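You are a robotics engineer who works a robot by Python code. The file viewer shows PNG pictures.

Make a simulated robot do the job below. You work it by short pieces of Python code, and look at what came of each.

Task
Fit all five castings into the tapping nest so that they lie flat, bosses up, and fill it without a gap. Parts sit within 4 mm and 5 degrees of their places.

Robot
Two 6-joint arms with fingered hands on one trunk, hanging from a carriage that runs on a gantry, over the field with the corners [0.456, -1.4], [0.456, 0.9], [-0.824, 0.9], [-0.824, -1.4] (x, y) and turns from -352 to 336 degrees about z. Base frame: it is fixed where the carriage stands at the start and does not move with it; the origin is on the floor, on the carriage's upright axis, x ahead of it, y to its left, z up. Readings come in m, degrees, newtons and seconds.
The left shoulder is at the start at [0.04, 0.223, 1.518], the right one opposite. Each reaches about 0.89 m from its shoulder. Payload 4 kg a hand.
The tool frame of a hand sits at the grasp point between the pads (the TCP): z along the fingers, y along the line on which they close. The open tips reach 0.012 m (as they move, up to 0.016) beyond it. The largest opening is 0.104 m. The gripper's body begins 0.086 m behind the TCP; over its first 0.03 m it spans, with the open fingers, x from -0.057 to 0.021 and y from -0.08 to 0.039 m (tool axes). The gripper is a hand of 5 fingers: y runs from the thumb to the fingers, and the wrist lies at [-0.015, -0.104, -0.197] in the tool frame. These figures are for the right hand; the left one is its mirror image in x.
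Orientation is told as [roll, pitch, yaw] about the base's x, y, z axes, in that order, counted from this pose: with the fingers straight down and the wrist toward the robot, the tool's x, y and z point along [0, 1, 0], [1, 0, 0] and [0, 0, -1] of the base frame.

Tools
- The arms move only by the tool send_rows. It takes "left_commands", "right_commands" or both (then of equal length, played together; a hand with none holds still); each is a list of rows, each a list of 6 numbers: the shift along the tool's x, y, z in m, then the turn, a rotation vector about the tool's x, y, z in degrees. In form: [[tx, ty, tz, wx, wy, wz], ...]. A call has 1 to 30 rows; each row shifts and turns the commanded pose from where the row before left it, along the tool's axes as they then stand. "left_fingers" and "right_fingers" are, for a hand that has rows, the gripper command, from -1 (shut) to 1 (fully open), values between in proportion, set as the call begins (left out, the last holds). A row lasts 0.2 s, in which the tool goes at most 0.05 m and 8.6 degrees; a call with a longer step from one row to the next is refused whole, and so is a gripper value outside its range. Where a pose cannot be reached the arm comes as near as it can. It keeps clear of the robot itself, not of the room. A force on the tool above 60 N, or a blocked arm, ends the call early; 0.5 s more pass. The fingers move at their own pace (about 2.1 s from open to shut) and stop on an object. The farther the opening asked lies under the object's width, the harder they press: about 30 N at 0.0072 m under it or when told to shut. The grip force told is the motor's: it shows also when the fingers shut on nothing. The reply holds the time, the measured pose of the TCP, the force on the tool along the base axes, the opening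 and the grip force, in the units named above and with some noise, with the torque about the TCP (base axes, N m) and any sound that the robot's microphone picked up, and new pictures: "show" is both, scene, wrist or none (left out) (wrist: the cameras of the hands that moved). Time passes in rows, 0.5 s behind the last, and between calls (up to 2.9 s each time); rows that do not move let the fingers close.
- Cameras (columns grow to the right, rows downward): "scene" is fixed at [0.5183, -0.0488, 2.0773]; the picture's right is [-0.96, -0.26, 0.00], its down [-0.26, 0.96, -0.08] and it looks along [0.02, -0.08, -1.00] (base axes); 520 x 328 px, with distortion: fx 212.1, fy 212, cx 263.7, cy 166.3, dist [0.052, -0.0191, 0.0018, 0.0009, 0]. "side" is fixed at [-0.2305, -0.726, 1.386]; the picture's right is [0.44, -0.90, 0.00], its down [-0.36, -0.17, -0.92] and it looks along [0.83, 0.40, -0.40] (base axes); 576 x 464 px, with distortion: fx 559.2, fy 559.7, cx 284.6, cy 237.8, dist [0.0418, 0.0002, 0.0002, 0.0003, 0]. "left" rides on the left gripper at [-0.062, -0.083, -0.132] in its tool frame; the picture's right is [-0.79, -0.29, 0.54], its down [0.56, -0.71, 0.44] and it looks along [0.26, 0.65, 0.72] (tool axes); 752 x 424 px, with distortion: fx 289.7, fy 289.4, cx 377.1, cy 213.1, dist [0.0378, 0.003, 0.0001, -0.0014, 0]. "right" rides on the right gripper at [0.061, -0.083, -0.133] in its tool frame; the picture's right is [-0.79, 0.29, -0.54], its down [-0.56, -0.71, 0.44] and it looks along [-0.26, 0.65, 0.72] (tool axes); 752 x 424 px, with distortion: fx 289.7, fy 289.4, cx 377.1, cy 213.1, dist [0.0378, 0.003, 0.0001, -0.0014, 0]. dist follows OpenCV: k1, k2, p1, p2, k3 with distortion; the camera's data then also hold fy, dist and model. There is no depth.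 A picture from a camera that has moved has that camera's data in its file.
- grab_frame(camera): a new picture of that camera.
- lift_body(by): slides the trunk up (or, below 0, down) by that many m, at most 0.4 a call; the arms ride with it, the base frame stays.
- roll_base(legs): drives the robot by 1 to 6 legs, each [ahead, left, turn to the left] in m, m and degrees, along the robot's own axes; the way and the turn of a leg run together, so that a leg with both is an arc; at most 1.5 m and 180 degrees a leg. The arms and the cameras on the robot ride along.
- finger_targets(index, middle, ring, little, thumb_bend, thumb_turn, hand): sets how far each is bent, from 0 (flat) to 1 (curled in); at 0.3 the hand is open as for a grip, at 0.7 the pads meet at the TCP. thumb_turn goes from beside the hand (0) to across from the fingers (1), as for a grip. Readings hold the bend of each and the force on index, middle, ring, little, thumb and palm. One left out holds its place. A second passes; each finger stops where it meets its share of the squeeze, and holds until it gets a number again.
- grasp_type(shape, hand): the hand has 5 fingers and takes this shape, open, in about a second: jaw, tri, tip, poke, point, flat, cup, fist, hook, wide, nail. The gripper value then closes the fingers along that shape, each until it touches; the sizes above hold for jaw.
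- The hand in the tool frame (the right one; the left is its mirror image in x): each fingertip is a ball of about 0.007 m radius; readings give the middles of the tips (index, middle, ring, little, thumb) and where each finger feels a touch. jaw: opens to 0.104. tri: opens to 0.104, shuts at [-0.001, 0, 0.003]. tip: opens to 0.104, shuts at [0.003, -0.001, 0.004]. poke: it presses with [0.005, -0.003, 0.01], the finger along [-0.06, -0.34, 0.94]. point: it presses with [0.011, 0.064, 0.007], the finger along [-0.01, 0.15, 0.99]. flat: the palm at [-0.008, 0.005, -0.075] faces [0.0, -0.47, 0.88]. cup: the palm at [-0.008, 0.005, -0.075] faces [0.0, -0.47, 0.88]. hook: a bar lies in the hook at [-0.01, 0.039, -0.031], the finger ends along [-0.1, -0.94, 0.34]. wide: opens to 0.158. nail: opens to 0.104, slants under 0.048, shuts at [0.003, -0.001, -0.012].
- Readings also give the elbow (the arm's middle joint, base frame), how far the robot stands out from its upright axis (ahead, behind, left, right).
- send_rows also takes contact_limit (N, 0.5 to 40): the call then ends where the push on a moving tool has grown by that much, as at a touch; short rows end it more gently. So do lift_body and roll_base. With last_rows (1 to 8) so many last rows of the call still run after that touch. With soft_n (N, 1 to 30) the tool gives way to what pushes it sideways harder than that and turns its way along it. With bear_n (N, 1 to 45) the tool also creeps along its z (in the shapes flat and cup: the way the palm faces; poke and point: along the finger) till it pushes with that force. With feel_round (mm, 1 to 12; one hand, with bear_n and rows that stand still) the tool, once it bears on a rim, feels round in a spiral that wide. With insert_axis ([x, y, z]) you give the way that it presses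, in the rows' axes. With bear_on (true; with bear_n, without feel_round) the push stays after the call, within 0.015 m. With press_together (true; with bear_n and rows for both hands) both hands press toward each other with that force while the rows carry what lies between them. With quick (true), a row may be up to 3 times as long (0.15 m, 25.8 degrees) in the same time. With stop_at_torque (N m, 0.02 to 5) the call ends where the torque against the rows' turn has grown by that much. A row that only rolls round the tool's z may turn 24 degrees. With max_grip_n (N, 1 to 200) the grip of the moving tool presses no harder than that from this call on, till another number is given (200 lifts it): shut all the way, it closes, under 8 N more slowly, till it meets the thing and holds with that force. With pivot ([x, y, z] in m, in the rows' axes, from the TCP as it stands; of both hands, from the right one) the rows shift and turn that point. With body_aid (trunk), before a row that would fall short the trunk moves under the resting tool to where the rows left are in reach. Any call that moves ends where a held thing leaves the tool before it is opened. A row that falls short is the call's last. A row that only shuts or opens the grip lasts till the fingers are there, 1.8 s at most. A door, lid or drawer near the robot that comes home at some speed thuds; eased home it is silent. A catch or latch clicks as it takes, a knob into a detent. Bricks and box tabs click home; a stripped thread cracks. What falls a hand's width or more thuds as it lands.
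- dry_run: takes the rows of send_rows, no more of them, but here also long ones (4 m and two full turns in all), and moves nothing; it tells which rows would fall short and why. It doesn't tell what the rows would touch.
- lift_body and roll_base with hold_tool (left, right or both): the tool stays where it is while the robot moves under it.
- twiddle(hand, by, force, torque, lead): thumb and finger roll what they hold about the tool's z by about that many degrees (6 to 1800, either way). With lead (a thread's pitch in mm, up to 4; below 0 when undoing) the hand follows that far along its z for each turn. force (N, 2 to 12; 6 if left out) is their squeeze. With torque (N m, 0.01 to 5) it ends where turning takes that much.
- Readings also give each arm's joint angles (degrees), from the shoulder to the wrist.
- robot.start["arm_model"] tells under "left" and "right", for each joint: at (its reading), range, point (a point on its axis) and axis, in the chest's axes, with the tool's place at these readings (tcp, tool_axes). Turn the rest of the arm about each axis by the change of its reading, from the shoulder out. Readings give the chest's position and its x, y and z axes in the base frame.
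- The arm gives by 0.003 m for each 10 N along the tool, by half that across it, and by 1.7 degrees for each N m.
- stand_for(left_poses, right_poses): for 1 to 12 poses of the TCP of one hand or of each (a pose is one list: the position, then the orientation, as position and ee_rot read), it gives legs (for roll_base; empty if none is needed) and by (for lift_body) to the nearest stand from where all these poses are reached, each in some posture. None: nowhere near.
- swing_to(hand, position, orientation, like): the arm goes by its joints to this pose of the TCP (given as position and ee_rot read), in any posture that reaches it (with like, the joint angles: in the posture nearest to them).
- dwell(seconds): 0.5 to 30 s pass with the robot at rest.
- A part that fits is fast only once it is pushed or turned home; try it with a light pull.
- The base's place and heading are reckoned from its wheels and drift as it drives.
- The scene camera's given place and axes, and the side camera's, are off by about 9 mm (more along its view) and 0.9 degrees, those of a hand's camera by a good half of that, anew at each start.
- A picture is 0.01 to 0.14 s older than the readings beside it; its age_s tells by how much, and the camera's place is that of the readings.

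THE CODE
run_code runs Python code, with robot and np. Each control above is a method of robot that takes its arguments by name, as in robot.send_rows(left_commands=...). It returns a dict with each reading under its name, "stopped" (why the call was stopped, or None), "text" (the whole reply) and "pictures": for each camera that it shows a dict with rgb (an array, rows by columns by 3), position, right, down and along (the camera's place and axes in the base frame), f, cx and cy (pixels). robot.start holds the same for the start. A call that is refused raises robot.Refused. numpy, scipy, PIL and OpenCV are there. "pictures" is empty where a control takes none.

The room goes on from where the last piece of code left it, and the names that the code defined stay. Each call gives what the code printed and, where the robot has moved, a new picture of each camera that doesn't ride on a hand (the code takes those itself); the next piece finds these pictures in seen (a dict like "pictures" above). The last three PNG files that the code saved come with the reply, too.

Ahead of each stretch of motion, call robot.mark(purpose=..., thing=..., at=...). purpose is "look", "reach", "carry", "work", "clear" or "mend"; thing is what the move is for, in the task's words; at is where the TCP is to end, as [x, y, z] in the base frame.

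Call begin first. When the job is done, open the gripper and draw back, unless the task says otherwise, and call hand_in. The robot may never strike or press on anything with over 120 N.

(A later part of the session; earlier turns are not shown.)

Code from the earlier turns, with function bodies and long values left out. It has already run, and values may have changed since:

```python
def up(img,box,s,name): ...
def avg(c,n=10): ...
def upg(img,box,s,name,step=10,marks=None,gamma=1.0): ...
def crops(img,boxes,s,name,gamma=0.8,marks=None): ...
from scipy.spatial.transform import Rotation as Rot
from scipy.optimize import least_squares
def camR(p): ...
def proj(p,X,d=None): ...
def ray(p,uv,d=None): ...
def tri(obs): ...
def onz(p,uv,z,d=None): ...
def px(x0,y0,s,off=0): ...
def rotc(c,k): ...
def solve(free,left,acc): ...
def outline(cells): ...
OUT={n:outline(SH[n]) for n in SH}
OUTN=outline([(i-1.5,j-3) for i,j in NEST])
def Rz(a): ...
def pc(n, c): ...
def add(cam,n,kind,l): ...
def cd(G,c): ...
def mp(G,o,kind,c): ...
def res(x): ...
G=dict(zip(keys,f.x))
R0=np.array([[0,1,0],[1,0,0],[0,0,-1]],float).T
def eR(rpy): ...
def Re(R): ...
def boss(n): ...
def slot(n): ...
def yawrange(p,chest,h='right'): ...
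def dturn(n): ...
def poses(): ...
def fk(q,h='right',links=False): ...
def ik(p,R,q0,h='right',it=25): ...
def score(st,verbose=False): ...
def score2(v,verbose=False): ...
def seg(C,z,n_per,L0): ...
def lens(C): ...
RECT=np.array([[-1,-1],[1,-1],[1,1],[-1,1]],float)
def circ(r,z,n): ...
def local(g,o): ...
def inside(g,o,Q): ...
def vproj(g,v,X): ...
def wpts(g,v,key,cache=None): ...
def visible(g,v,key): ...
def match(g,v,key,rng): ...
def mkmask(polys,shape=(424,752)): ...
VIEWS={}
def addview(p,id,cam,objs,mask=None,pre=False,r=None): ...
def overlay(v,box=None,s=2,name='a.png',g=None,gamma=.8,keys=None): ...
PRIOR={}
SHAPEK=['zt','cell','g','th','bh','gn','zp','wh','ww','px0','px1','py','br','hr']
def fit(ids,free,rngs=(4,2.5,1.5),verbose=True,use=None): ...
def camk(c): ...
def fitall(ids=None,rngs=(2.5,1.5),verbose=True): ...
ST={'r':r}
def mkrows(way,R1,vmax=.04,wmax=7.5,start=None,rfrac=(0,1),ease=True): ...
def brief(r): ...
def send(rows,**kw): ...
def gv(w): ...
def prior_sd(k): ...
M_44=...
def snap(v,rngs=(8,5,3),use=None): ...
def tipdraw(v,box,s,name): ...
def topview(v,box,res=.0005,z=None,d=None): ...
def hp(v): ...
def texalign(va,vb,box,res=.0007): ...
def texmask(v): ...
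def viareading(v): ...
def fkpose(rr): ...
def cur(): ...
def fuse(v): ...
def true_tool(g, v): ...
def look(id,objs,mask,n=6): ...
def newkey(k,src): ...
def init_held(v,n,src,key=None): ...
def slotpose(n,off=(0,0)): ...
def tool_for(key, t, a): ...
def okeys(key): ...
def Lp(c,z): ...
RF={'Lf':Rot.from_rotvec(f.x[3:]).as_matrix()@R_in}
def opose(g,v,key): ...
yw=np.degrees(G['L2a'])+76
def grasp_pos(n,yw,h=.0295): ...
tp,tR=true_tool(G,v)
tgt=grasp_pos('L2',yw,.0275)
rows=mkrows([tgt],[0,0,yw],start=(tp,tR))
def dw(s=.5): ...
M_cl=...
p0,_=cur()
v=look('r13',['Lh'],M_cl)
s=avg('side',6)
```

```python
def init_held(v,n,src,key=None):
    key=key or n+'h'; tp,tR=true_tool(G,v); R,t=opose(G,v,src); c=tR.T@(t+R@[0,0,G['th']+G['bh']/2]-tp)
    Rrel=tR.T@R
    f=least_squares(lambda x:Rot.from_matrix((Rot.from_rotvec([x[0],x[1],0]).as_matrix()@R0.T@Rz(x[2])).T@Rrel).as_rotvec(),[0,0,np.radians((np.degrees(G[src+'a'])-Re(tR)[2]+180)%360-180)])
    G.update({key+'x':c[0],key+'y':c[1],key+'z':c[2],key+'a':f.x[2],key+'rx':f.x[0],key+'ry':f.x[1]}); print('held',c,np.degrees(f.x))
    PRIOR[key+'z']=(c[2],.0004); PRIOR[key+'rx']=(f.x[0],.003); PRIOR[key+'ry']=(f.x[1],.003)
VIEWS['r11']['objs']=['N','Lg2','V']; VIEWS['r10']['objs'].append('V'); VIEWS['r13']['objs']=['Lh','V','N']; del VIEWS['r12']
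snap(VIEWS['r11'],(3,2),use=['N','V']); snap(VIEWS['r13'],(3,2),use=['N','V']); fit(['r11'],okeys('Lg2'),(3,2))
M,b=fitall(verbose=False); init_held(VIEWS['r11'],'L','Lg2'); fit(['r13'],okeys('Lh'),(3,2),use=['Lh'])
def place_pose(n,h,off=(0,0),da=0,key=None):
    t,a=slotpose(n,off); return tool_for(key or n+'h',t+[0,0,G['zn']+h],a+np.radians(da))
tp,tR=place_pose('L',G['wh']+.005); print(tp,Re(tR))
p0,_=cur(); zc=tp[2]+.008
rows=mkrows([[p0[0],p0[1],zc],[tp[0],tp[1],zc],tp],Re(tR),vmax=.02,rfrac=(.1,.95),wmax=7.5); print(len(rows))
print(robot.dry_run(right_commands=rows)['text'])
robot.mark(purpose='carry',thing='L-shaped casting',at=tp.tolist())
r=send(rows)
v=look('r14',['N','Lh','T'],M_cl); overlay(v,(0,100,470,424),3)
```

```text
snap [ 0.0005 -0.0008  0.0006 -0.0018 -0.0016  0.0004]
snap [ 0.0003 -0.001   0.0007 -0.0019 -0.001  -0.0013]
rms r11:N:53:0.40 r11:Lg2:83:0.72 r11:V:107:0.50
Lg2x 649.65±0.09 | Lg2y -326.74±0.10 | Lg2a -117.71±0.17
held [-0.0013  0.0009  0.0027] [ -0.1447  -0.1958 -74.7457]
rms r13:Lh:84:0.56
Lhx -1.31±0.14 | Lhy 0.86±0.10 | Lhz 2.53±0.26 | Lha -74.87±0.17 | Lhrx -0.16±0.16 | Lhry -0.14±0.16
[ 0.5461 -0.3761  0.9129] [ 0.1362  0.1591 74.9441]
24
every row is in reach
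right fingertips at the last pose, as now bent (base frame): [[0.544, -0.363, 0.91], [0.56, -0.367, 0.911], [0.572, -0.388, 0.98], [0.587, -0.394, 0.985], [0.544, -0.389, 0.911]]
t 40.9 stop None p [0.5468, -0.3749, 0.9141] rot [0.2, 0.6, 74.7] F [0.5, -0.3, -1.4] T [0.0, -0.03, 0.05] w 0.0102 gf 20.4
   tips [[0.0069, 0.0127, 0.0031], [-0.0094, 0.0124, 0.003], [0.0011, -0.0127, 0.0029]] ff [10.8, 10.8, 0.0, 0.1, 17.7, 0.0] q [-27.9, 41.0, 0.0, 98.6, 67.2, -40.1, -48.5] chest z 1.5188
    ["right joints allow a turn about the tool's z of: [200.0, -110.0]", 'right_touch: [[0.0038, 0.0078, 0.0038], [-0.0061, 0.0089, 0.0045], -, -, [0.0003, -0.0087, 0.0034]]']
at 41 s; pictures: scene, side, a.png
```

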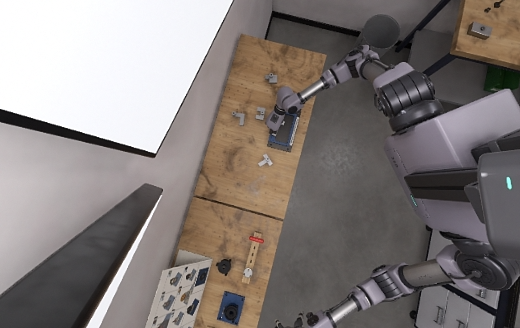

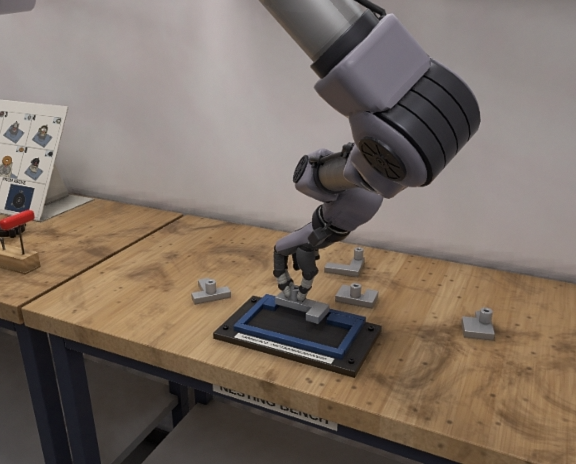

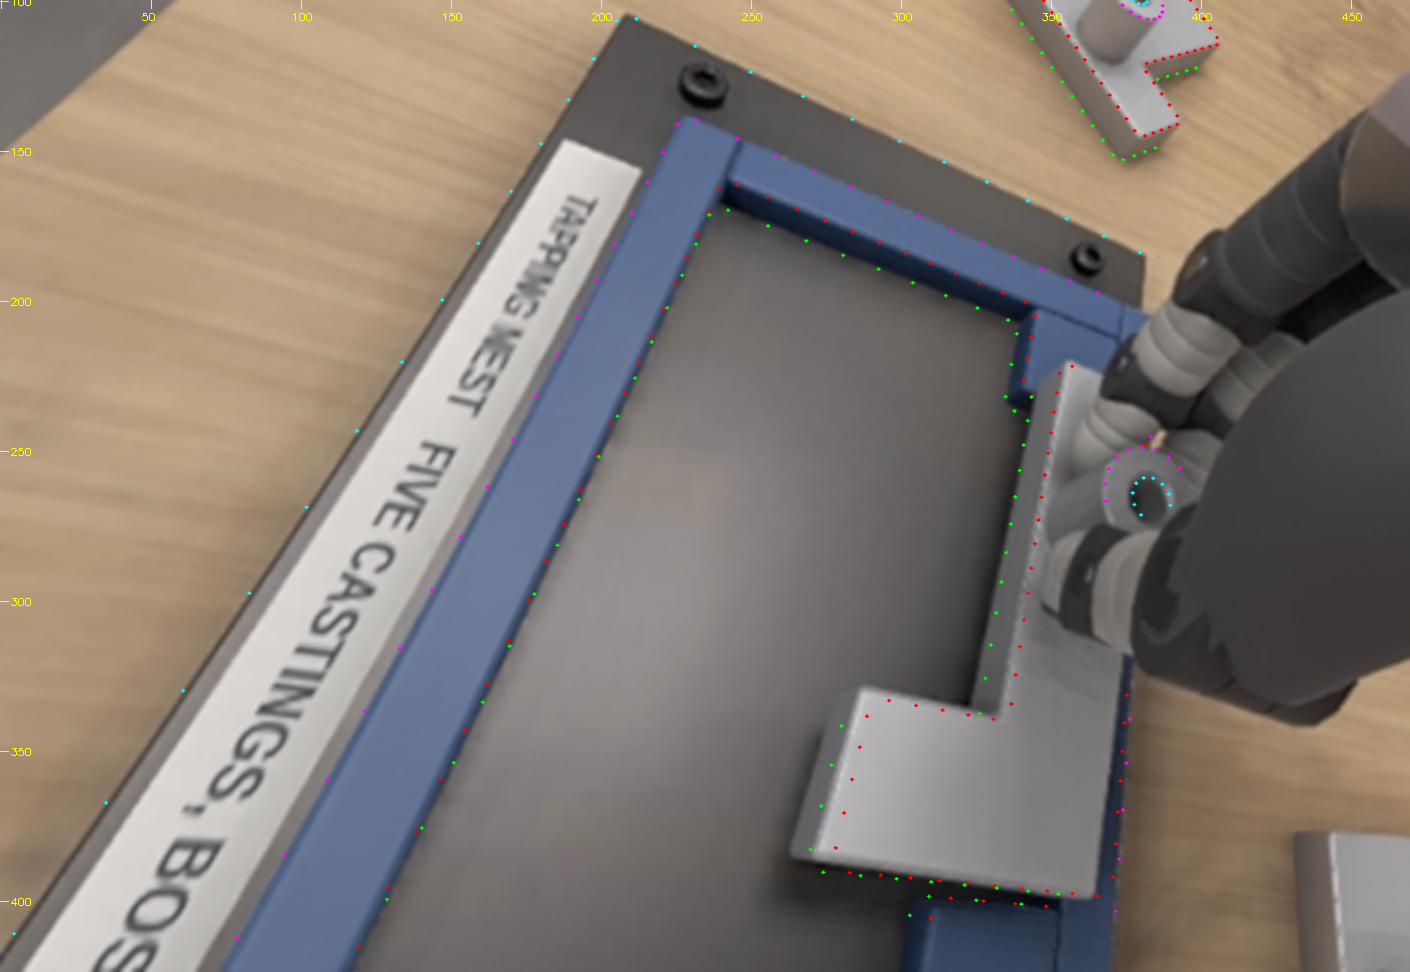

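```python
HK={'L':'Lh'}; HN=[0]
def rehold(v,n,loose=1.0):
    old=HK[n]; HN[0]+=1; key=n+'h%d'%HN[0]
    for s in ['x','y','z','a','rx','ry']: G[key+s]=G[old+s]
    PRIOR[key+'z']=(G[old+'z'],.0004*loose); PRIOR[key+'rx']=(G[old+'rx'],.006*loose); PRIOR[key+'ry']=(G[old+'ry'],.006*loose)
    v['objs']=[key if k[:2]==n+'h' else k for k in v['objs']]; HK[n]=key
    fit([v['id']],okeys(key),(7,5,3,2,1.5),use=[key],verbose=False); return key
def relerr(v,n,key=None):
    R,t=opose(G,v,key or HK[n]); ts,a=slotpose(n); ts=ts+[0,0,G['zn']]; e=Rot.from_matrix(R@Rz(a).T).as_euler('xyz',degrees=True)
    cs=np.array([R@np.r_[c*G['cell'],0]+t-(Rz(a)@np.r_[c*G['cell'],0]+ts) for c in OUT[n][0]])*1000
    print(n,'offset mm',(t-ts)*1000,'rot',e,'corner dx',cs[:,0].min().round(2),cs[:,0].max().round(2),'dy',cs[:,1].min().round(2),cs[:,1].max().round(2),'dz',cs[:,2].min().round(2),cs[:,2].max().round(2))
snap(v,(4,3),use=['N','T']); key=rehold(v,'L')
s=avg('side',6); vs=addview(s,'s5','side',['N','T','U','V','P'],mkmask([[(268,180),(400,180),(380,240),(345,240),(322,275),(332,310),(325,327),(272,312),(268,290)]],(464,576)))
M,b=fitall(); relerr(v,'L')
overlay(v,(220,170,420,424),5)
R,t=opose(G,v,key); RF['Lf9']=R; G.update(Lf9x=t[0],Lf9y=t[1],Lf9z=t[2],Lf9rx=0.,Lf9ry=0.,Lf9a=0.)
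w=dict(vs); w['objs']=['N','Lf9']; w['mask']=None; overlay(w,(250,275,350,340),12,'b.png')
```

```text
snap [-0.0001 -0.0001 -0.     -0.0005 -0.0001 -0.0009]
rms r0:N:215:0.37 r0:L:43:0.41 r0:T:107:0.29 r0:U:72:0.40 r0:V:108:0.46 r1:N:145:0.55 r1:L:106:0.44 r1:T:113:0.46 s1:N:243:0.42 s1:L:110:0.40 s1:T:101:0.43 s1:U:102:0.49 s1:V:111:0.63 s1:P:84:0.32 c0:N:264:0.42 c0:L:112:0.53 c0:T:116:0.46 c0:U:116:0.46 c0:V:111:0.52 c0:P:97:0.55 r2:L:99:0.58 r3:L:80:0.65 r4:Lg:78:0.60 r5:N:152:0.48 r5:T:74:0.29 r5:Lf:78:0.53 s2:N:241:0.45 s2:T:101:0.43 s2:U:102:0.48 s2:V:110:0.61 s2:P:85:0.32 s2:Lf:86:0.55 r6:N:115:0.33 r6:Lf:61:0.50 r6:T:108:0.40 r7:N:73:0.51 r7:T:109:0.43 r7:Lf2:40:0.49 s3:N:243:0.42 s3:T:101:0.43 s3:U:102:0.48 s3:V:111:0.62 s3:P:85:0.32 s3:Lf2:81:0.53 r8:N:30:0.45 r8:T:110:0.49 r9:N:16:0.26 r9:T:111:0.55 r9:L2:32:0.52 s4:N:243:0.42 s4:T:101:0.43 s4:U:101:0.49 s4:V:112:0.62 s4:P:85:0.31 s4:L2:105:0.55 r10:N:56:0.35 r10:L2:93:0.62 r10:V:106:0.50 r11:N:53:0.33 r11:Lg2:83:0.66 r11:V:107:0.43 r13:Lh:84:0.57 r13:V:108:0.46 r13:N:63:0.35 r14:N:140:0.68 r14:Lh1:86:0.45 r14:T:105:0.50 s5:N:188:0.47 s5:T:101:0.43 s5:U:102:0.46 s5:V:102:0.62 s5:P:84:0.32
zt 860.89±0.47 | cell 23.89±0.05 | g 0.54±0.03 | th 13.14±0.10 | bh 22.18±0.08 | gn 0.72±0.08 | zp 11.35±0.20 | wh 9.90±0.12 | ww 11.56±0.05 | px0 -80.11±0.16 | px1 60.57±0.16 | py 124.01±0.23 | br 9.80±0.05 | hr 4.07±0.05 | zn -1.00±0.60 | Lx 552.60±0.51 | Ly -45.33±0.49 | La 12.71±0.17 | L2x 648.93±0.31 | L2y -325.93±0.31 | L2a -118.93±0.19 | Lfx 623.75±0.48 | Lfy -338.12±0.33 | Lfz 881.04±0.70 | Lfa 0.07±0.23 | Lfrx 1.05±0.26 | Lfry 0.20±0.34 | Lf2x 642.67±0.52 | Lf2y -334.72±0.46 | Lf2z 873.79±0.90 | Lf2a -1.80±0.42 | Lf2rx -0.27±0.41 | Lf2ry -0.66±0.50 | Lgx 553.52±0.75 | Lgy -47.46±0.74 | Lga 12.69±0.26 | Lg2x 649.62±0.32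 | Lg2y -326.35±0.35 | Lg2a -117.69±0.22 | Lhx -1.28±0.33 | Lhy 0.88±0.31 | Lhz 2.58±0.34 | Lha -74.90±0.21 | Lhrx -0.16±0.16 | Lhry -0.16±0.16 | Lh1x -0.82±0.33 | Lh1y 0.51±0.32 | Lh1z 2.64±0.34 | Lh1a -77.26±0.20 | Lh1rx -0.40±0.28 | Lh1ry -0.16±0.25 | Nx 511.75±0.35 | Ny -399.58±0.33 | Na 0.05±0.11 | Px 654.88±0.98 | Py -678.43±0.83 | Pa 13.89±0.68 | Tx 546.10±0.32 | Ty -200.54±0.33 | Ta 47.38±0.14 | Ux 646.02±0.54 | Uy -451.17±0.45 | Ua 3.62±0.68 | Vx 802.20±0.55 | Vy -404.78±0.55 | Va 7.91±0.18 | right0 2.82±0.34 | right1 0.27±0.35 | right2 3.51±0.43 | right3 -0.53±0.08 | right4 -0.29±0.07 | right5 -0.03±0.08 | dx 0.55±0.94 | dy -0.49±1.08 | da -0.05±0.12
L offset mm [-0.0193  0.6004 15.7567] rot [-0.171   0.121  -2.5213] corner dx -2.66 1.57 dy 0.04 2.23 dz 15.62 16.01
at 41 s; pictures: a.png, b.png
```

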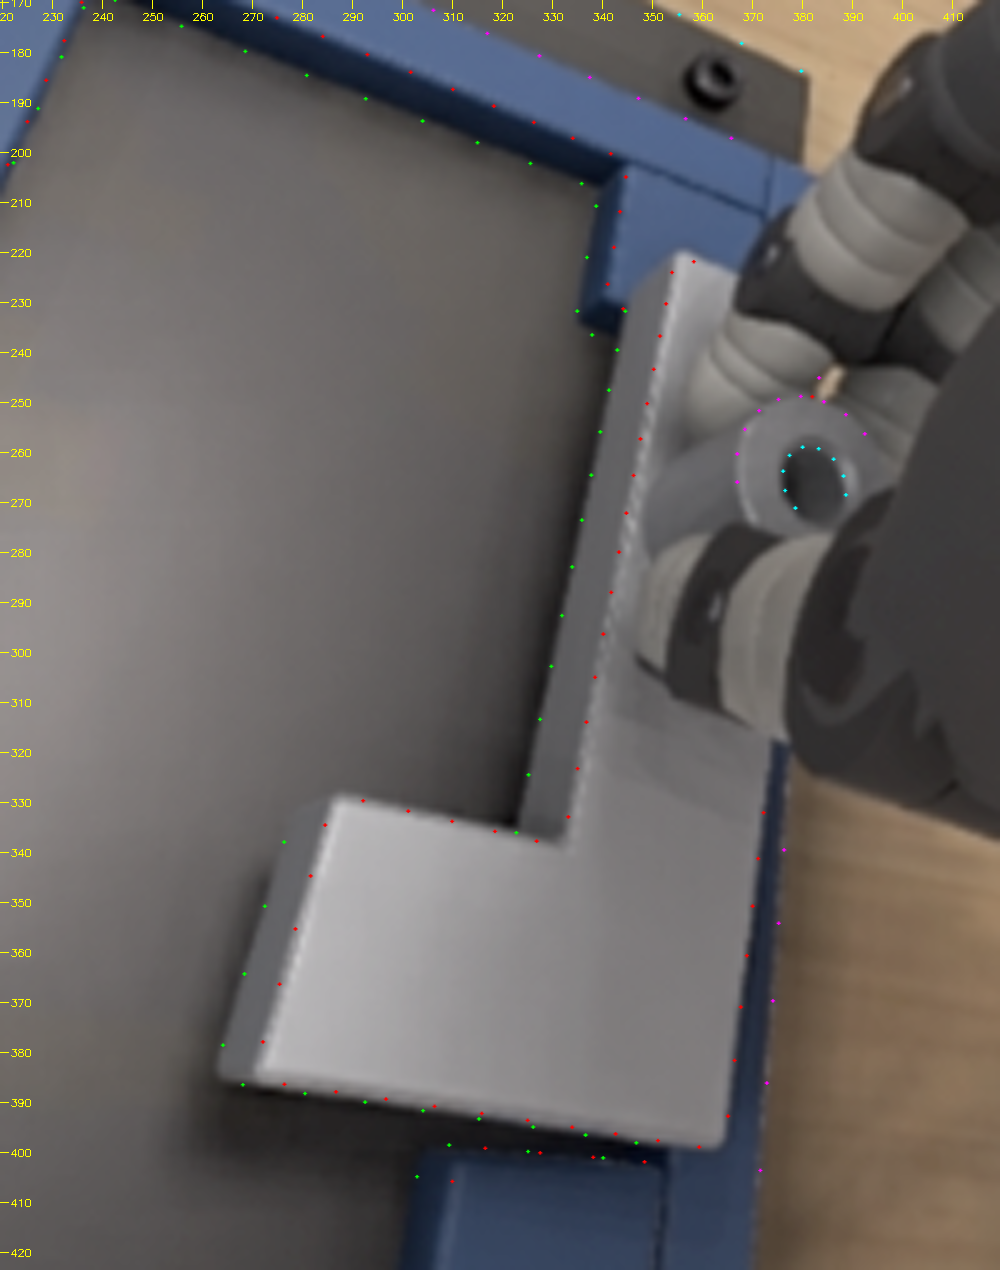

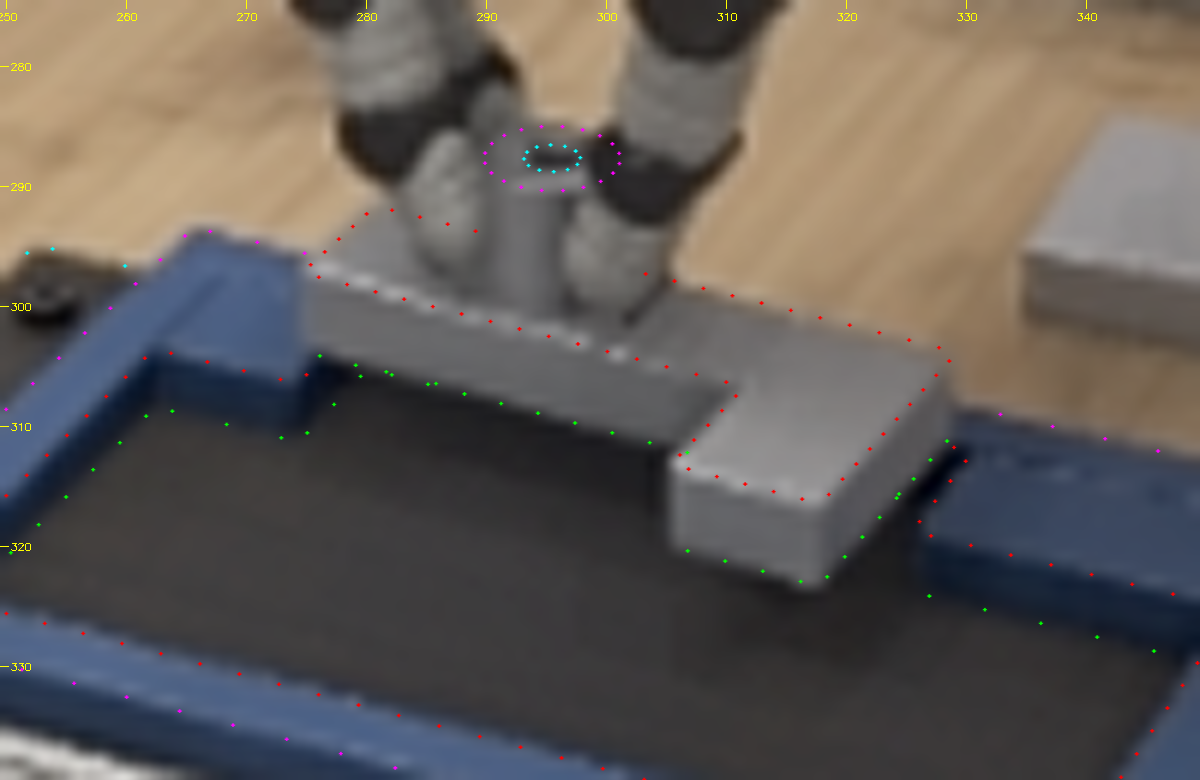

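```python
G['gb']=G['gn']; SHAPEK.append('gb')
def local(g,o):
    if o=='N':
        C=OUTN[0]*g['cell']+OUTN[1]*np.where(abs(OUTN[0])==[2,3.5],g['gn'],g['gb']); Ln=lens(OUTN[0]); z=g['zp']
        O=RECT*(np.array([2,3.5])*g['cell']+g['gn']+g['ww']); Pp=np.array([[g['px0'],-g['py']],[g['px1'],-g['py']],[g['px1'],g['py']],[g['px0'],g['py']]])
        parts=[seg(C,z+g['wh'],4,Ln),seg(C,z,3,Ln),seg(O,z+g['wh'],3,[5,8,5,8]),seg(Pp,z,2,[6,10,6,10])]
    else:
        C=OUT[o][0]*g['cell']-OUT[o][1]*g['g']; Ln=lens(OUT[o][0])
        parts=[seg(C,g['th'],5,Ln),seg(C,0,4,Ln),circ(g['br'],g['th']+g['bh'],20),circ(g['hr'],g['th']+g['bh'],12)]
    return np.vstack([p[0] for p in parts]),np.vstack([p[1] for p in parts]),np.concatenate([np.full(len(p[0]),i) for i,p in enumerate(parts)])
M,b=fitall(verbose=False); print({k:round(G[k]*1000,2) for k in SHAPEK}); relerr(v,'L')
def align(v,n,h,off=(0,0),da=0,vmax=.004,level=True,**kw):
    tp,tR=place_pose(n,h,off,da,HK[n]); st=true_tool(G,v)
    e=Re(tR)
    if not level: e[:2]=Re(st[1])[:2]
    print('move mm',(tp-st[0])*1000,'deg',e-Re(st[1]))
    robot.mark(purpose='carry',thing=n+'-shaped casting',at=tp.tolist())
    return send(mkrows([tp],e,vmax=vmax,wmax=2,start=st,ease=False),**kw)
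def check(id,n,objs,mask=None,show=True,box=(220,170,420,424)):
    v=look(id,objs+[HK[n]],M_cl if mask is None else mask); snap(v,(4,3),use=objs); rehold(v,n,.6)
    fit([id],camk(id+'_')+okeys(HK[n]),(2,1.5)); relerr(v,n)
    if show: overlay(v,box,4)
    return v
r=align(v,'L',G['wh']+.002,off=(-.0006,0),contact_limit=3)
v=check('r15','L',['N','T'])
```

```text
{'zt': np.float64(860.97), 'cell': np.float64(23.92), 'g': np.float64(0.56), 'th': np.float64(13.14), 'bh': np.float64(22.17), 'gn': np.float64(0.61), 'zp': np.float64(11.35), 'wh': np.float64(9.88), 'ww': np.float64(11.58), 'px0': np.float64(-80.1), 'px1': np.float64(60.6), 'py': np.float64(124.03), 'br': np.float64(9.8), 'hr': np.float64(4.06), 'zn': np.float64(-1.0), 'gb': np.float64(0.82)}
L offset mm [ 0.0072  0.4826 15.8365] rot [-0.1962  0.1287 -2.5032] corner dx -2.62 1.59 dy -0.07 2.11 dz 15.69 16.12
move mm [-0.6561 -0.6165 -3.9585] deg [-0.0823 -0.2197  2.5023]
t 41.8 stop None p [0.5466, -0.3766, 0.9106] rot [0.1, 0.4, 77.1] F [0.2, 1.0, -1.8] T [0.05, 0.03, 0.03] w 0.0103 gf 20.6
   tips [[0.0069, 0.0127, 0.0031], [-0.0094, 0.0124, 0.003], [0.0002, -0.0125, 0.0028]] ff [10.5, 12.5, 0.0, 0.1, 18.5, 0.0] q [-27.0, 41.0, 0.0, 97.3, 69.6, -41.5, -52.6] chest z 1.5188
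    ["right joints allow a turn about the tool's z of: [210.0, -110.0]", 'right_touch: [[0.0043, 0.008, 0.0039], [-0.0062, 0.0093, 0.0042], -, -, [-0.0012, -0.0085, 0.0028]]']
snap [ 0.001  -0.0005 -0.0004 -0.0019 -0.0018 -0.0013]
rms r15:N:135:0.64 r15:T:104:0.46 r15:Lh2:85:0.37
Lh2x -1.29±0.12 | Lh2y 0.56±0.09 | Lh2z 2.59±0.20 | Lh2a -74.87±0.15 | Lh2rx -0.39±0.18 | Lh2ry -0.10±0.18
L offset mm [ 0.3698 -0.5852 12.7762] rot [-0.0762  0.0907  2.2368] corner dx -1.04 2.73 dy -1.96 -0.07 dz 12.71 12.91
at 42 s; pictures: scene, side, a.png
```

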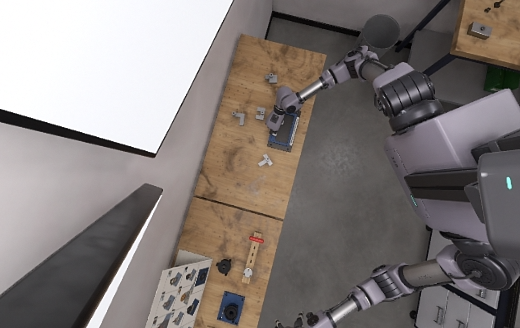

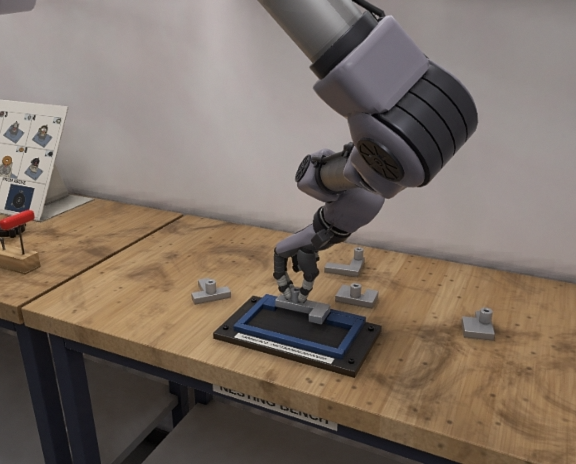

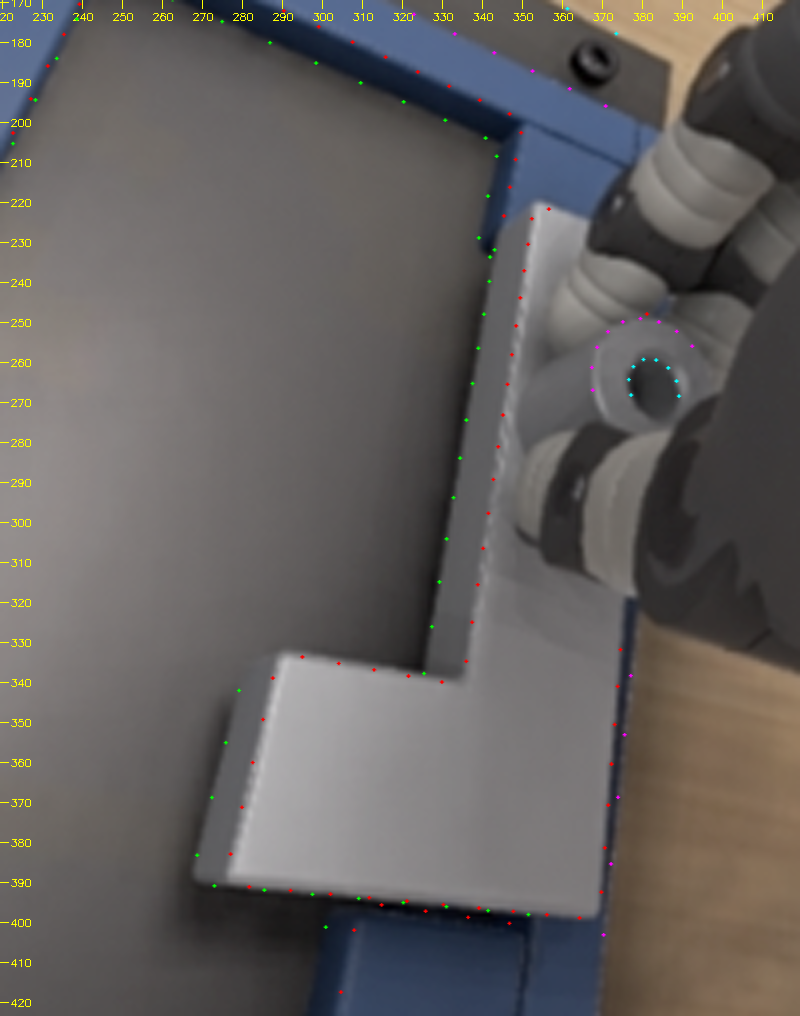

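```python
for i in range(4):
    dw(.5); v=check('tmp','L',['N','T'],show=False)
```

```text
t 42.3 p [0.5466, -0.3765, 0.9107] Fm [-0.22, 0.19, -0.91] T [0.01, -0.01, -0.01] w 0.0103 gf 20.0 ff [10.5, 12.5, 0.0, 0.1, 18.6, 0.0] 
   tips [[0.0069, 0.0127, 0.0031], [-0.0094, 0.0124, 0.003], [0.0002, -0.0125, 0.0028]] touch [[0.0032, 0.0084, 0.0034], [-0.0063, 0.0082, 0.0045], None, None, [-0.0011, -0.0075, 0.0036]] [0.67, 0.67, 1.0, 1.0, 0.66, 1.0]
snap [ 0.0011 -0.0005 -0.0006 -0.0021 -0.0021 -0.0007]
rms tmp:N:135:0.64 tmp:T:103:0.48 tmp:Lh3:85:0.36
Lh3x -1.28±0.12 | Lh3y 0.56±0.09 | Lh3z 2.56±0.20 | Lh3a -74.86±0.15 | Lh3rx -0.40±0.18 | Lh3ry -0.06±0.18
L offset mm [ 0.3233 -0.6871 12.8706] rot [-0.0536  0.1161  2.2224] corner dx -1.08 2.67 dy -2.05 -0.18 dz 12.81 13.0
t 42.8 p [0.5465, -0.3766, 0.9106] Fm [-0.12, 0.01, -1.17] T [-0.01, -0.01, 0.01] w 0.0103 gf 20.1 ff [10.5, 12.5, 0.0, 0.0, 18.6, 0.0] 
   tips [[0.0069, 0.0127, 0.0031], [-0.0094, 0.0124, 0.003], [0.0002, -0.0125, 0.0028]] touch [[0.0043, 0.0077, 0.0039], [-0.0064, 0.0088, 0.0053], None, None, [-0.0005, -0.0072, 0.0029]] [0.67, 0.67, 1.0, 1.0, 0.66, 1.0]
snap [ 0.001  -0.0004 -0.0005 -0.0016 -0.0017 -0.0007]
rms tmp:N:135:0.65 tmp:T:102:0.48 tmp:Lh4:85:0.35
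Lh4x -1.27±0.12 | Lh4y 0.56±0.09 | Lh4z 2.52±0.20 | Lh4a -74.85±0.15 | Lh4rx -0.40±0.18 | Lh4ry -0.03±0.18
L offset mm [ 0.2729 -0.7271 12.9078] rot [-0.0402  0.1465  2.2309] corner dx -1.13 2.63 dy -2.1 -0.21 dz 12.85 13.04
t 43.3 p [0.5466, -0.3765, 0.9106] Fm [-0.19, 0.23, -0.91] T [0.02, 0.03, 0.04] w 0.0103 gf 19.7 ff [10.6, 12.5, 0.1, 0.1, 18.6, 0.0] 
   tips [[0.0069, 0.0127, 0.0031], [-0.0094, 0.0124, 0.003], [0.0002, -0.0125, 0.0028]] touch [[0.0039, 0.0081, 0.0036], [-0.0063, 0.0085, 0.0053], None, None, [-0.0006, -0.008, 0.0023]] [0.67, 0.67, 1.0, 1.0, 0.66, 1.0]
snap [ 0.0009 -0.0005 -0.0005 -0.0019 -0.0016 -0.0008]
rms tmp:N:134:0.63 tmp:T:103:0.48 tmp:Lh5:86:0.34
Lh5x -1.26±0.12 | Lh5y 0.55±0.09 | Lh5z 2.50±0.20 | Lh5a -74.84±0.15 | Lh5rx -0.41±0.18 | Lh5ry -0.00±0.18
L offset mm [ 0.2598 -0.6735 12.9229] rot [-0.0238  0.1627  2.2403] corner dx -1.15 2.63 dy -2.05 -0.16 dz 12.87 13.05
t 43.9 p [0.5466, -0.3765, 0.9106] Fm [-0.04, 0.1, -0.97] T [0.02, 0.0, -0.01] w 0.0103 gf 20.2 ff [10.5, 12.5, 0.0, 0.0, 18.6, 0.0] 
   tips [[0.0069, 0.0127, 0.0031], [-0.0094, 0.0124, 0.003], [0.0002, -0.0125, 0.0028]] touch [[0.004, 0.0079, 0.0037], [-0.0064, 0.0086, 0.0052], None, None, [-0.001, -0.0077, 0.0029]] [0.67, 0.67, 1.0, 1.0, 0.66, 1.0]
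snap [ 0.001  -0.0004 -0.0005 -0.0018 -0.0019 -0.0007]
rms tmp:N:134:0.64 tmp:T:103:0.48 tmp:Lh6:86:0.35
Lh6x -1.26±0.12 | Lh6y 0.54±0.09 | Lh6z 2.49±0.20 | Lh6a -74.83±0.15 | Lh6rx -0.43±0.18 | Lh6ry 0.01±0.18
L offset mm [ 0.2525 -0.6722 12.9348] rot [-0.0065  0.1797  2.2486] corner dx -1.17 2.63 dy -2.05 -0.15 dz 12.89 13.05
at 44 s; pictures: scene, side
```

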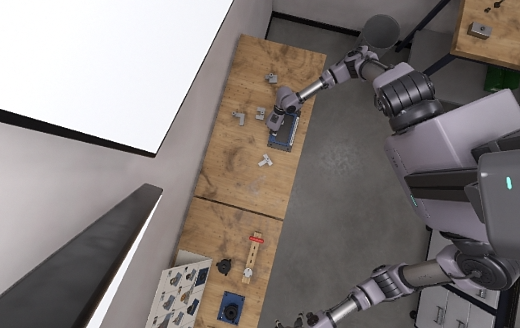

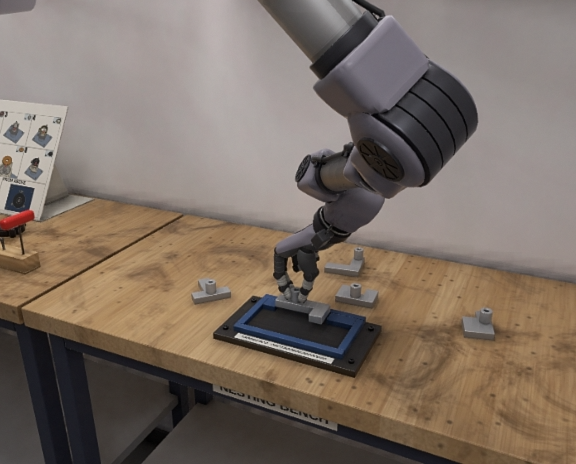

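```python
del VIEWS['tmp']; HK['L']='Lh2'; v=VIEWS['r15']; v['r']=ST['r']
def rehold(v,n,loose=1.0):
    old=HK[n]; HN[0]+=1; key=n+'h%d'%HN[0]; b=n+'h'
    for s in ['x','y','z','a','rx','ry']: G[key+s]=G[old+s]
    PRIOR[key+'z']=(PRIOR[b+'z'][0],.0004*loose); PRIOR[key+'rx']=(PRIOR[b+'rx'][0],.006*loose); PRIOR[key+'ry']=(PRIOR[b+'ry'][0],.006*loose)
    v['objs']=[key if k[:2]==n+'h' else k for k in v['objs']]; HK[n]=key
    fit([v['id']],okeys(key),(7,5,3,2,1.5),use=[key],verbose=False); return key
def insert(v,n,off=(0,0),da=0,hpre=None,hend=-.002,limit=3,step=.002):
    st=true_tool(G,v); R,t=opose(G,v,HK[n]); h0=t[2]-(G['zt']+G['zp']+G['zn'])
    tp,tR=place_pose(n,min(h0,G['wh']+.002) if hpre is None else hpre,off,da,HK[n]); e=Re(tR); e[:2]=Re(st[1])[:2]+.7*(e[:2]-Re(st[1])[:2])
    tp2,_=place_pose(n,hend,off,da,HK[n]); print('move mm',(tp-st[0])*1000,'deg',e-Re(st[1]))
    rows=mkrows([tp],e,vmax=.003,wmax=1.5,start=st,ease=False)+mkrows([tp2],e,vmax=step,start=(tp,eR(e)),ease=False)
    robot.mark(purpose='carry',thing=n+'-shaped casting',at=tp2.tolist())
    return send(rows,contact_limit=limit)
r=insert(v,'L',off=(-.0008,0))
v=check('r16','L',['N','T'])
```

```text
move mm [-1.2193  0.6009 -0.8973] deg [-0.0474 -0.068  -2.2373]
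t 46.0 stop stopped in row 8 (right hand): the force on the tool changed by as much as was asked; the commanded pose now lies on the row's line, as far along as the tool got p [0.5454, -0.3769, 0.8999] rot [0.3, 0.5, 75.3] F [-0.4, 0.2, 0.9] T [0.08, 0.01, 0.01] w 0.0101 gf 19.9
   tips [[0.0067, 0.0119, 0.0044], [-0.0094, 0.0124, 0.003], [0.0002, -0.0125, 0.0028]] ff [10.9, 12.5, 0.0, 0.0, 19.0, 0.0] q [-26.4, 39.0, 0.0, 95.7, 68.3, -40.7, -52.4] chest z 1.5188
    ["right joints allow a turn about the tool's z of: [210.0, -130.0]", "stopped in row 8 (right hand): the force on the tool changed by as much as was asked; the commanded pose now lies on the row's line, as far along as the tool got", 'right_touch: [[0.0052, 0.0077, 0.0041], [-0.006, 0.0097, 0.0055], -, -, [-0.0008, -0.0091, 0.0031]]']
snap [ 0.0006 -0.0003 -0.0008 -0.0008 -0.0003  0.0003]
rms r16:N:132:0.69 r16:T:104:0.51 r16:Lh7:83:0.51
Lh7x -1.48±0.13 | Lh7y 0.51±0.09 | Lh7z 2.60±0.20 | Lh7a -74.56±0.16 | Lh7rx -0.15±0.18 | Lh7ry -0.33±0.18
L offset mm [-0.9385 -0.7438  2.2175] rot [-0.2926  0.0076  0.6498] corner dx -1.35 -0.26 dy -1.15 -0.6 dz 2.03 2.53
at 46 s; pictures: scene, side, a.png
```

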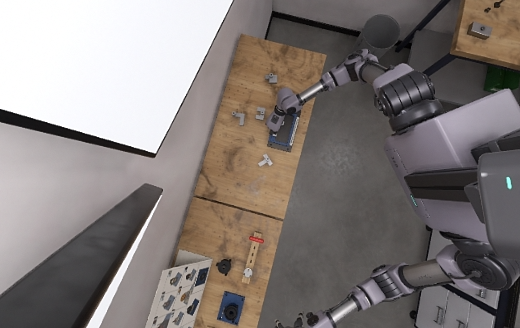

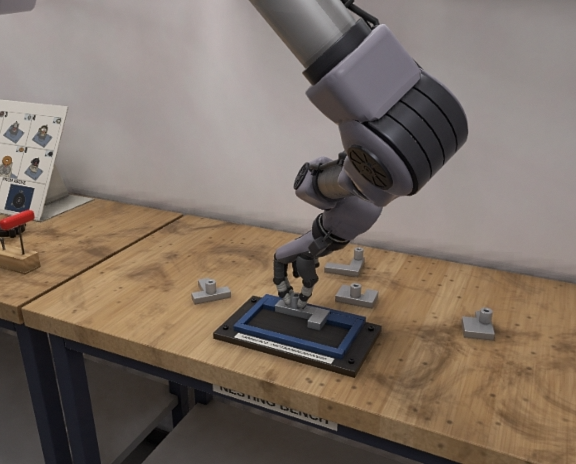

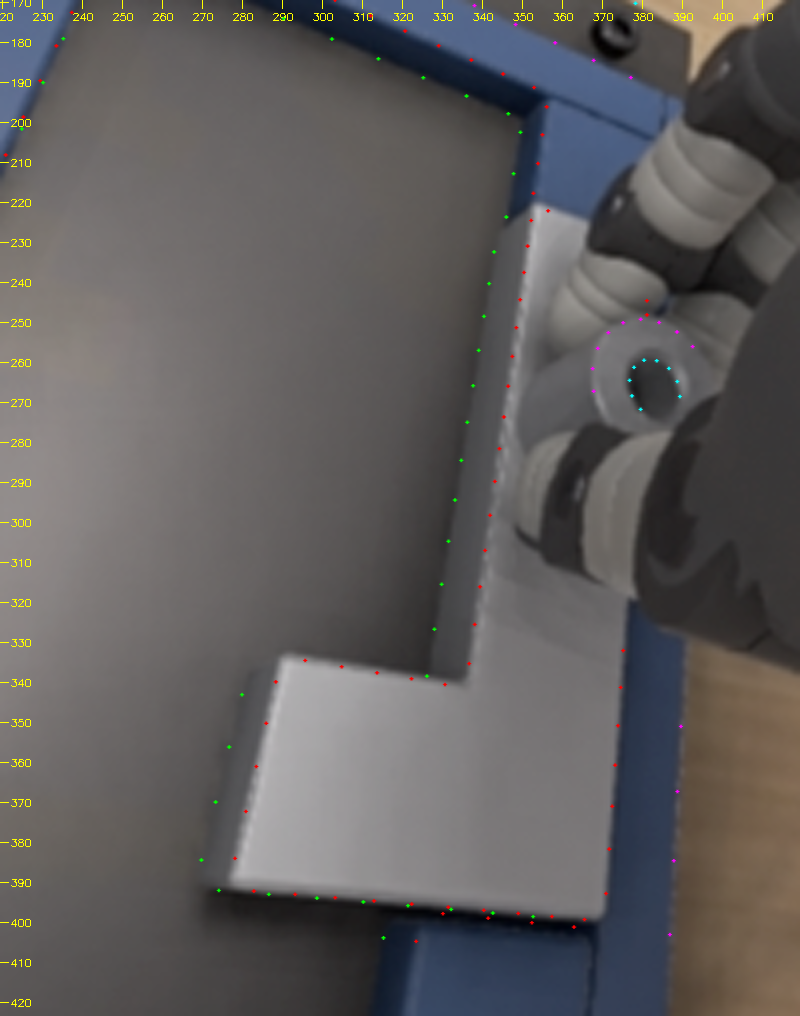

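```python
G['zn']=.0009; PRIOR['zn']=(.0008,.0005)
relerr(v,'L')
r=align(v,'L',.0004,off=(.0006,0),vmax=.001,level=False,contact_limit=4)
v=check('r17','L',['N','T'])
```

```text
L offset mm [-0.9385 -0.7438  0.3175] rot [-0.2926  0.0076  0.6498] corner dx -1.35 -0.26 dy -1.15 -0.6 dz 0.13 0.63
move mm [1.5352 0.6248 0.0821] deg [ 0.      0.     -0.6494]
t 46.9 stop None p [0.5466, -0.3762, 0.8992] rot [0.3, 0.3, 74.3] F [-0.5, 0.1, -1.6] T [0.0, -0.04, -0.01] w 0.01 gf 19.9
   tips [[0.0071, 0.0117, 0.0041], [-0.0094, 0.0124, 0.003], [0.0002, -0.0125, 0.0028]] ff [10.9, 12.3, 0.1, 0.0, 18.6, 0.1] q [-26.3, 38.9, 0.0, 95.7, 67.7, -40.3, -51.2] chest z 1.5188
    ["right joints allow a turn about the tool's z of: [210.0, -130.0]", 'right_touch: [[0.004, 0.0084, 0.0042], [-0.0063, 0.0089, 0.0058], -, -, [-0.0013, -0.0082, 0.0019]]']
snap [ 0.0005 -0.0005 -0.0009 -0.0016 -0.0008  0.0001]
rms r17:N:131:0.65 r17:T:103:0.47 r17:Lh8:82:0.43
Lh8x -1.48±0.13 | Lh8y 0.55±0.09 | Lh8z 2.61±0.20 | Lh8a -74.34±0.16 | Lh8rx -0.15±0.18 | Lh8ry -0.29±0.18
L offset mm [0.3261 0.2878 0.0224] rot [-0.1669  0.106  -0.1262] corner dx 0.19 0.41 dy 0.26 0.37 dz -0.1 0.26
at 47 s; pictures: scene, side, a.png
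```

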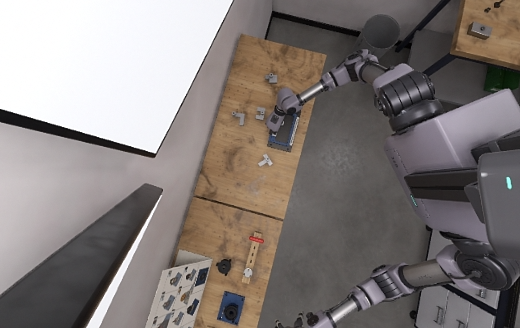

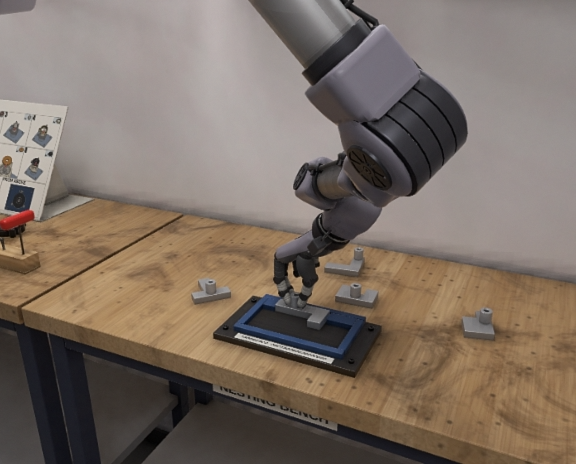

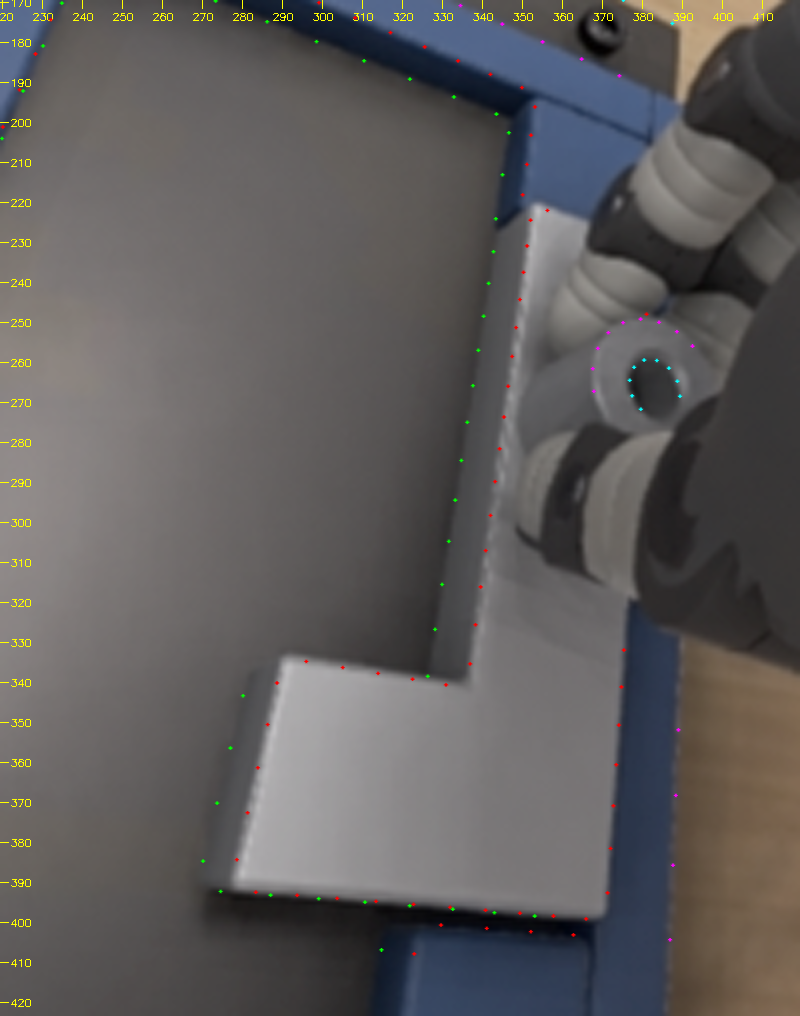

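```python
def to_nest_key(v,n):
    R,t=opose(G,v,HK[n]); G.update({n+'nx':t[0],n+'ny':t[1],n+'na':np.arctan2(R[1,0],R[0,0])})
to_nest_key(v,'L')
def release(n,w=.044,up=.036):
    p0,R_=cur(); robot.mark(purpose='clear',thing=n+'-shaped casting',at=(p0+[0,0,up]).tolist())
    return send([[0]*6]*3+mkrows([p0+[0,0,up]],Re(R_),vmax=.016),right_fingers=gv(w))
r=release('L')
v=look('r18',['N','T','Ln'],M_44); snap(v,(4,3),use=['N','T']); fit(['r18'],okeys('Ln'),(4,2.5,1.5)); relerr(v,'L','Ln'); overlay(v,(150,130,440,424),3)
yw=np.degrees(G['Va'])-23.2; tgt=grasp_pos('V',yw,.033); p0,_=cur()
rows=mkrows([p0+[.01,0,.012],tgt+[-.005,0,.045],tgt],[0,0,yw],rfrac=(0,.82),wmax=8.4); print(len(rows),yw,tgt)
d=robot.dry_run(right_commands=rows); print(d['text'])
```

```text
t 49.7 stop None p [0.5469, -0.3763, 0.9373] rot [0.1, 0.4, 74.2] F [-0.1, -0.2, -0.6] T [0.04, -0.03, 0.04] w 0.0443 gf 0.1
   tips [[0.0079, 0.0296, 0.0038], [-0.0095, 0.0294, 0.0035], [0.0001, -0.0297, 0.0033]] ff [0.0, 0.0, 0.1, 0.0, 0.0, 0.1] q [-31.1, 44.8, 0.0, 103.4, 66.2, -38.1, -42.5] chest z 1.5188
    ["right joints allow a turn about the tool's z of: [180.0, -100.0]"]
snap [ 0.0008  0.     -0.0009 -0.0022 -0.0008  0.0001]
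rms r18:N:142:0.62 r18:T:103:0.48 r18:Ln:104:0.50
Lnx 548.16±0.09 | Lny -375.72±0.09 | Lna -0.34±0.16
L offset mm [ 0.4957 -0.0888  0.    ] rot [ 0.      0.     -0.3913] corner dx 0.09 0.74 dy -0.17 0.16 dz 0.0 0.0
17 -15.268288879477144 [ 0.8037 -0.4039  0.894 ]
every row is in reach
right fingertips at the last pose, as now bent (base frame): [[0.834, -0.403, 0.889], [0.829, -0.42, 0.889], [0.79, -0.426, 0.949], [0.784, -0.441, 0.955], [0.775, -0.395, 0.89]]
at 50 s; pictures: scene, side, a.png
```

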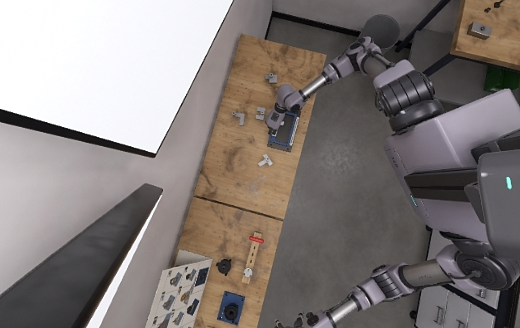

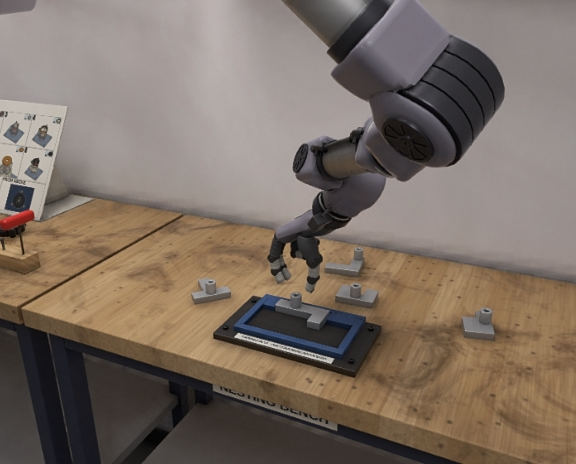

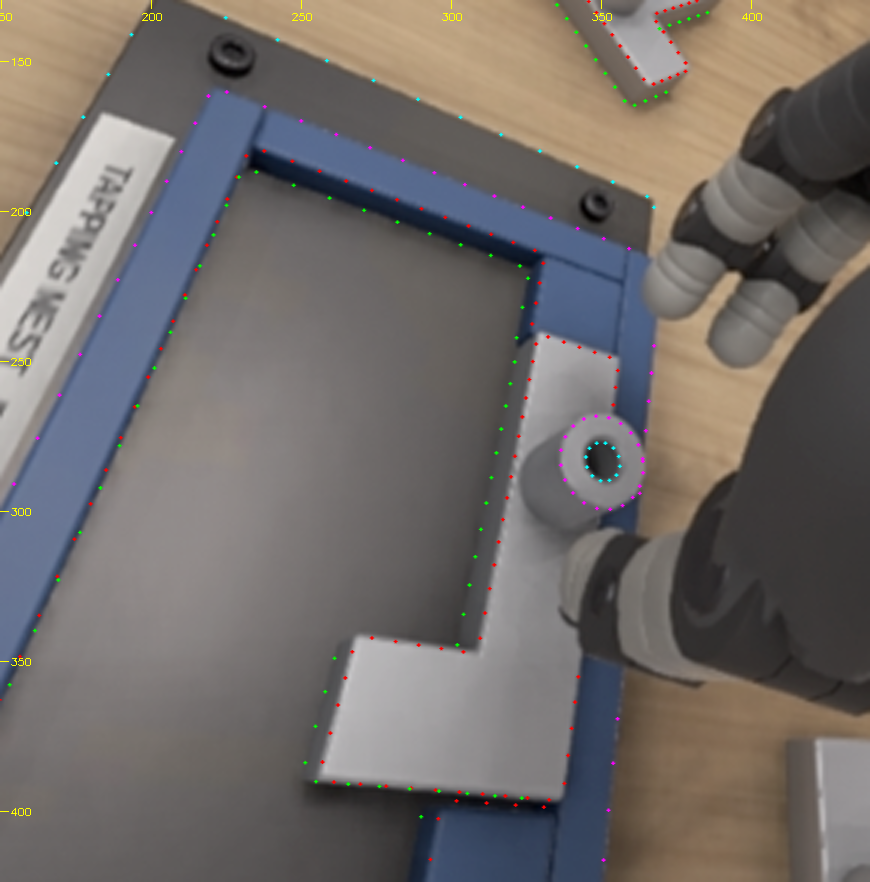

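```python
robot.mark(purpose='reach',thing='V-shaped casting',at=tgt.tolist())
r=send(rows)
v=look('r19',['V'],M_44); snap(v,(5,3))
fit(['r10','r11','r13','r19'],okeys('V')+camk('r19_'),(2,1.5),use=['V']); overlay(v,(100,130,470,424),3)
def bossintool(v,k):
    tp,tR=true_tool(G,v); print('boss in tool',tR.T@(np.array([G[k+'x'],G[k+'y'],G['zt']+G['th']+G['bh']/2])-tp),tp,Re(tR),cd(G,v['id']+'_'))
bossintool(v,'V')
```

```text
t 53.6 stop None p [0.8032, -0.4025, 0.891] rot [0.1, 0.0, -15.1] F [0.6, -0.1, 0.5] T [0.02, 0.01, 0.0] w 0.0443 gf 0.0
   tips [[0.0079, 0.0296, 0.0038], [-0.0095, 0.0294, 0.0035], [0.0001, -0.0297, 0.0033]] ff [0.0, 0.1, 0.0, 0.0, 0.1, 0.1] q [18.9, 24.0, 0.0, 38.3, -8.3, -33.5, 55.6] chest z 1.5188
    ["right joints allow a turn about the tool's z of: [30.0, -30.0]"]
snap [-0.0001  0.0006 -0.0009  0.0017 -0.0002 -0.0004]
rms r10:V:105:0.50 r11:V:107:0.44 r13:V:108:0.46 r19:V:73:0.59
Vx 802.37±0.09 | Vy -404.88±0.11 | Va 7.85±0.12
boss in tool [-0.0028  0.      0.0071] [ 0.8031 -0.4022  0.8923] [  0.1199   0.0649 -15.0097] [-0.      0.0004 -0.0004 -0.0005 -0.0004 -0.0003]
at 54 s; pictures: scene, side, a.png
```

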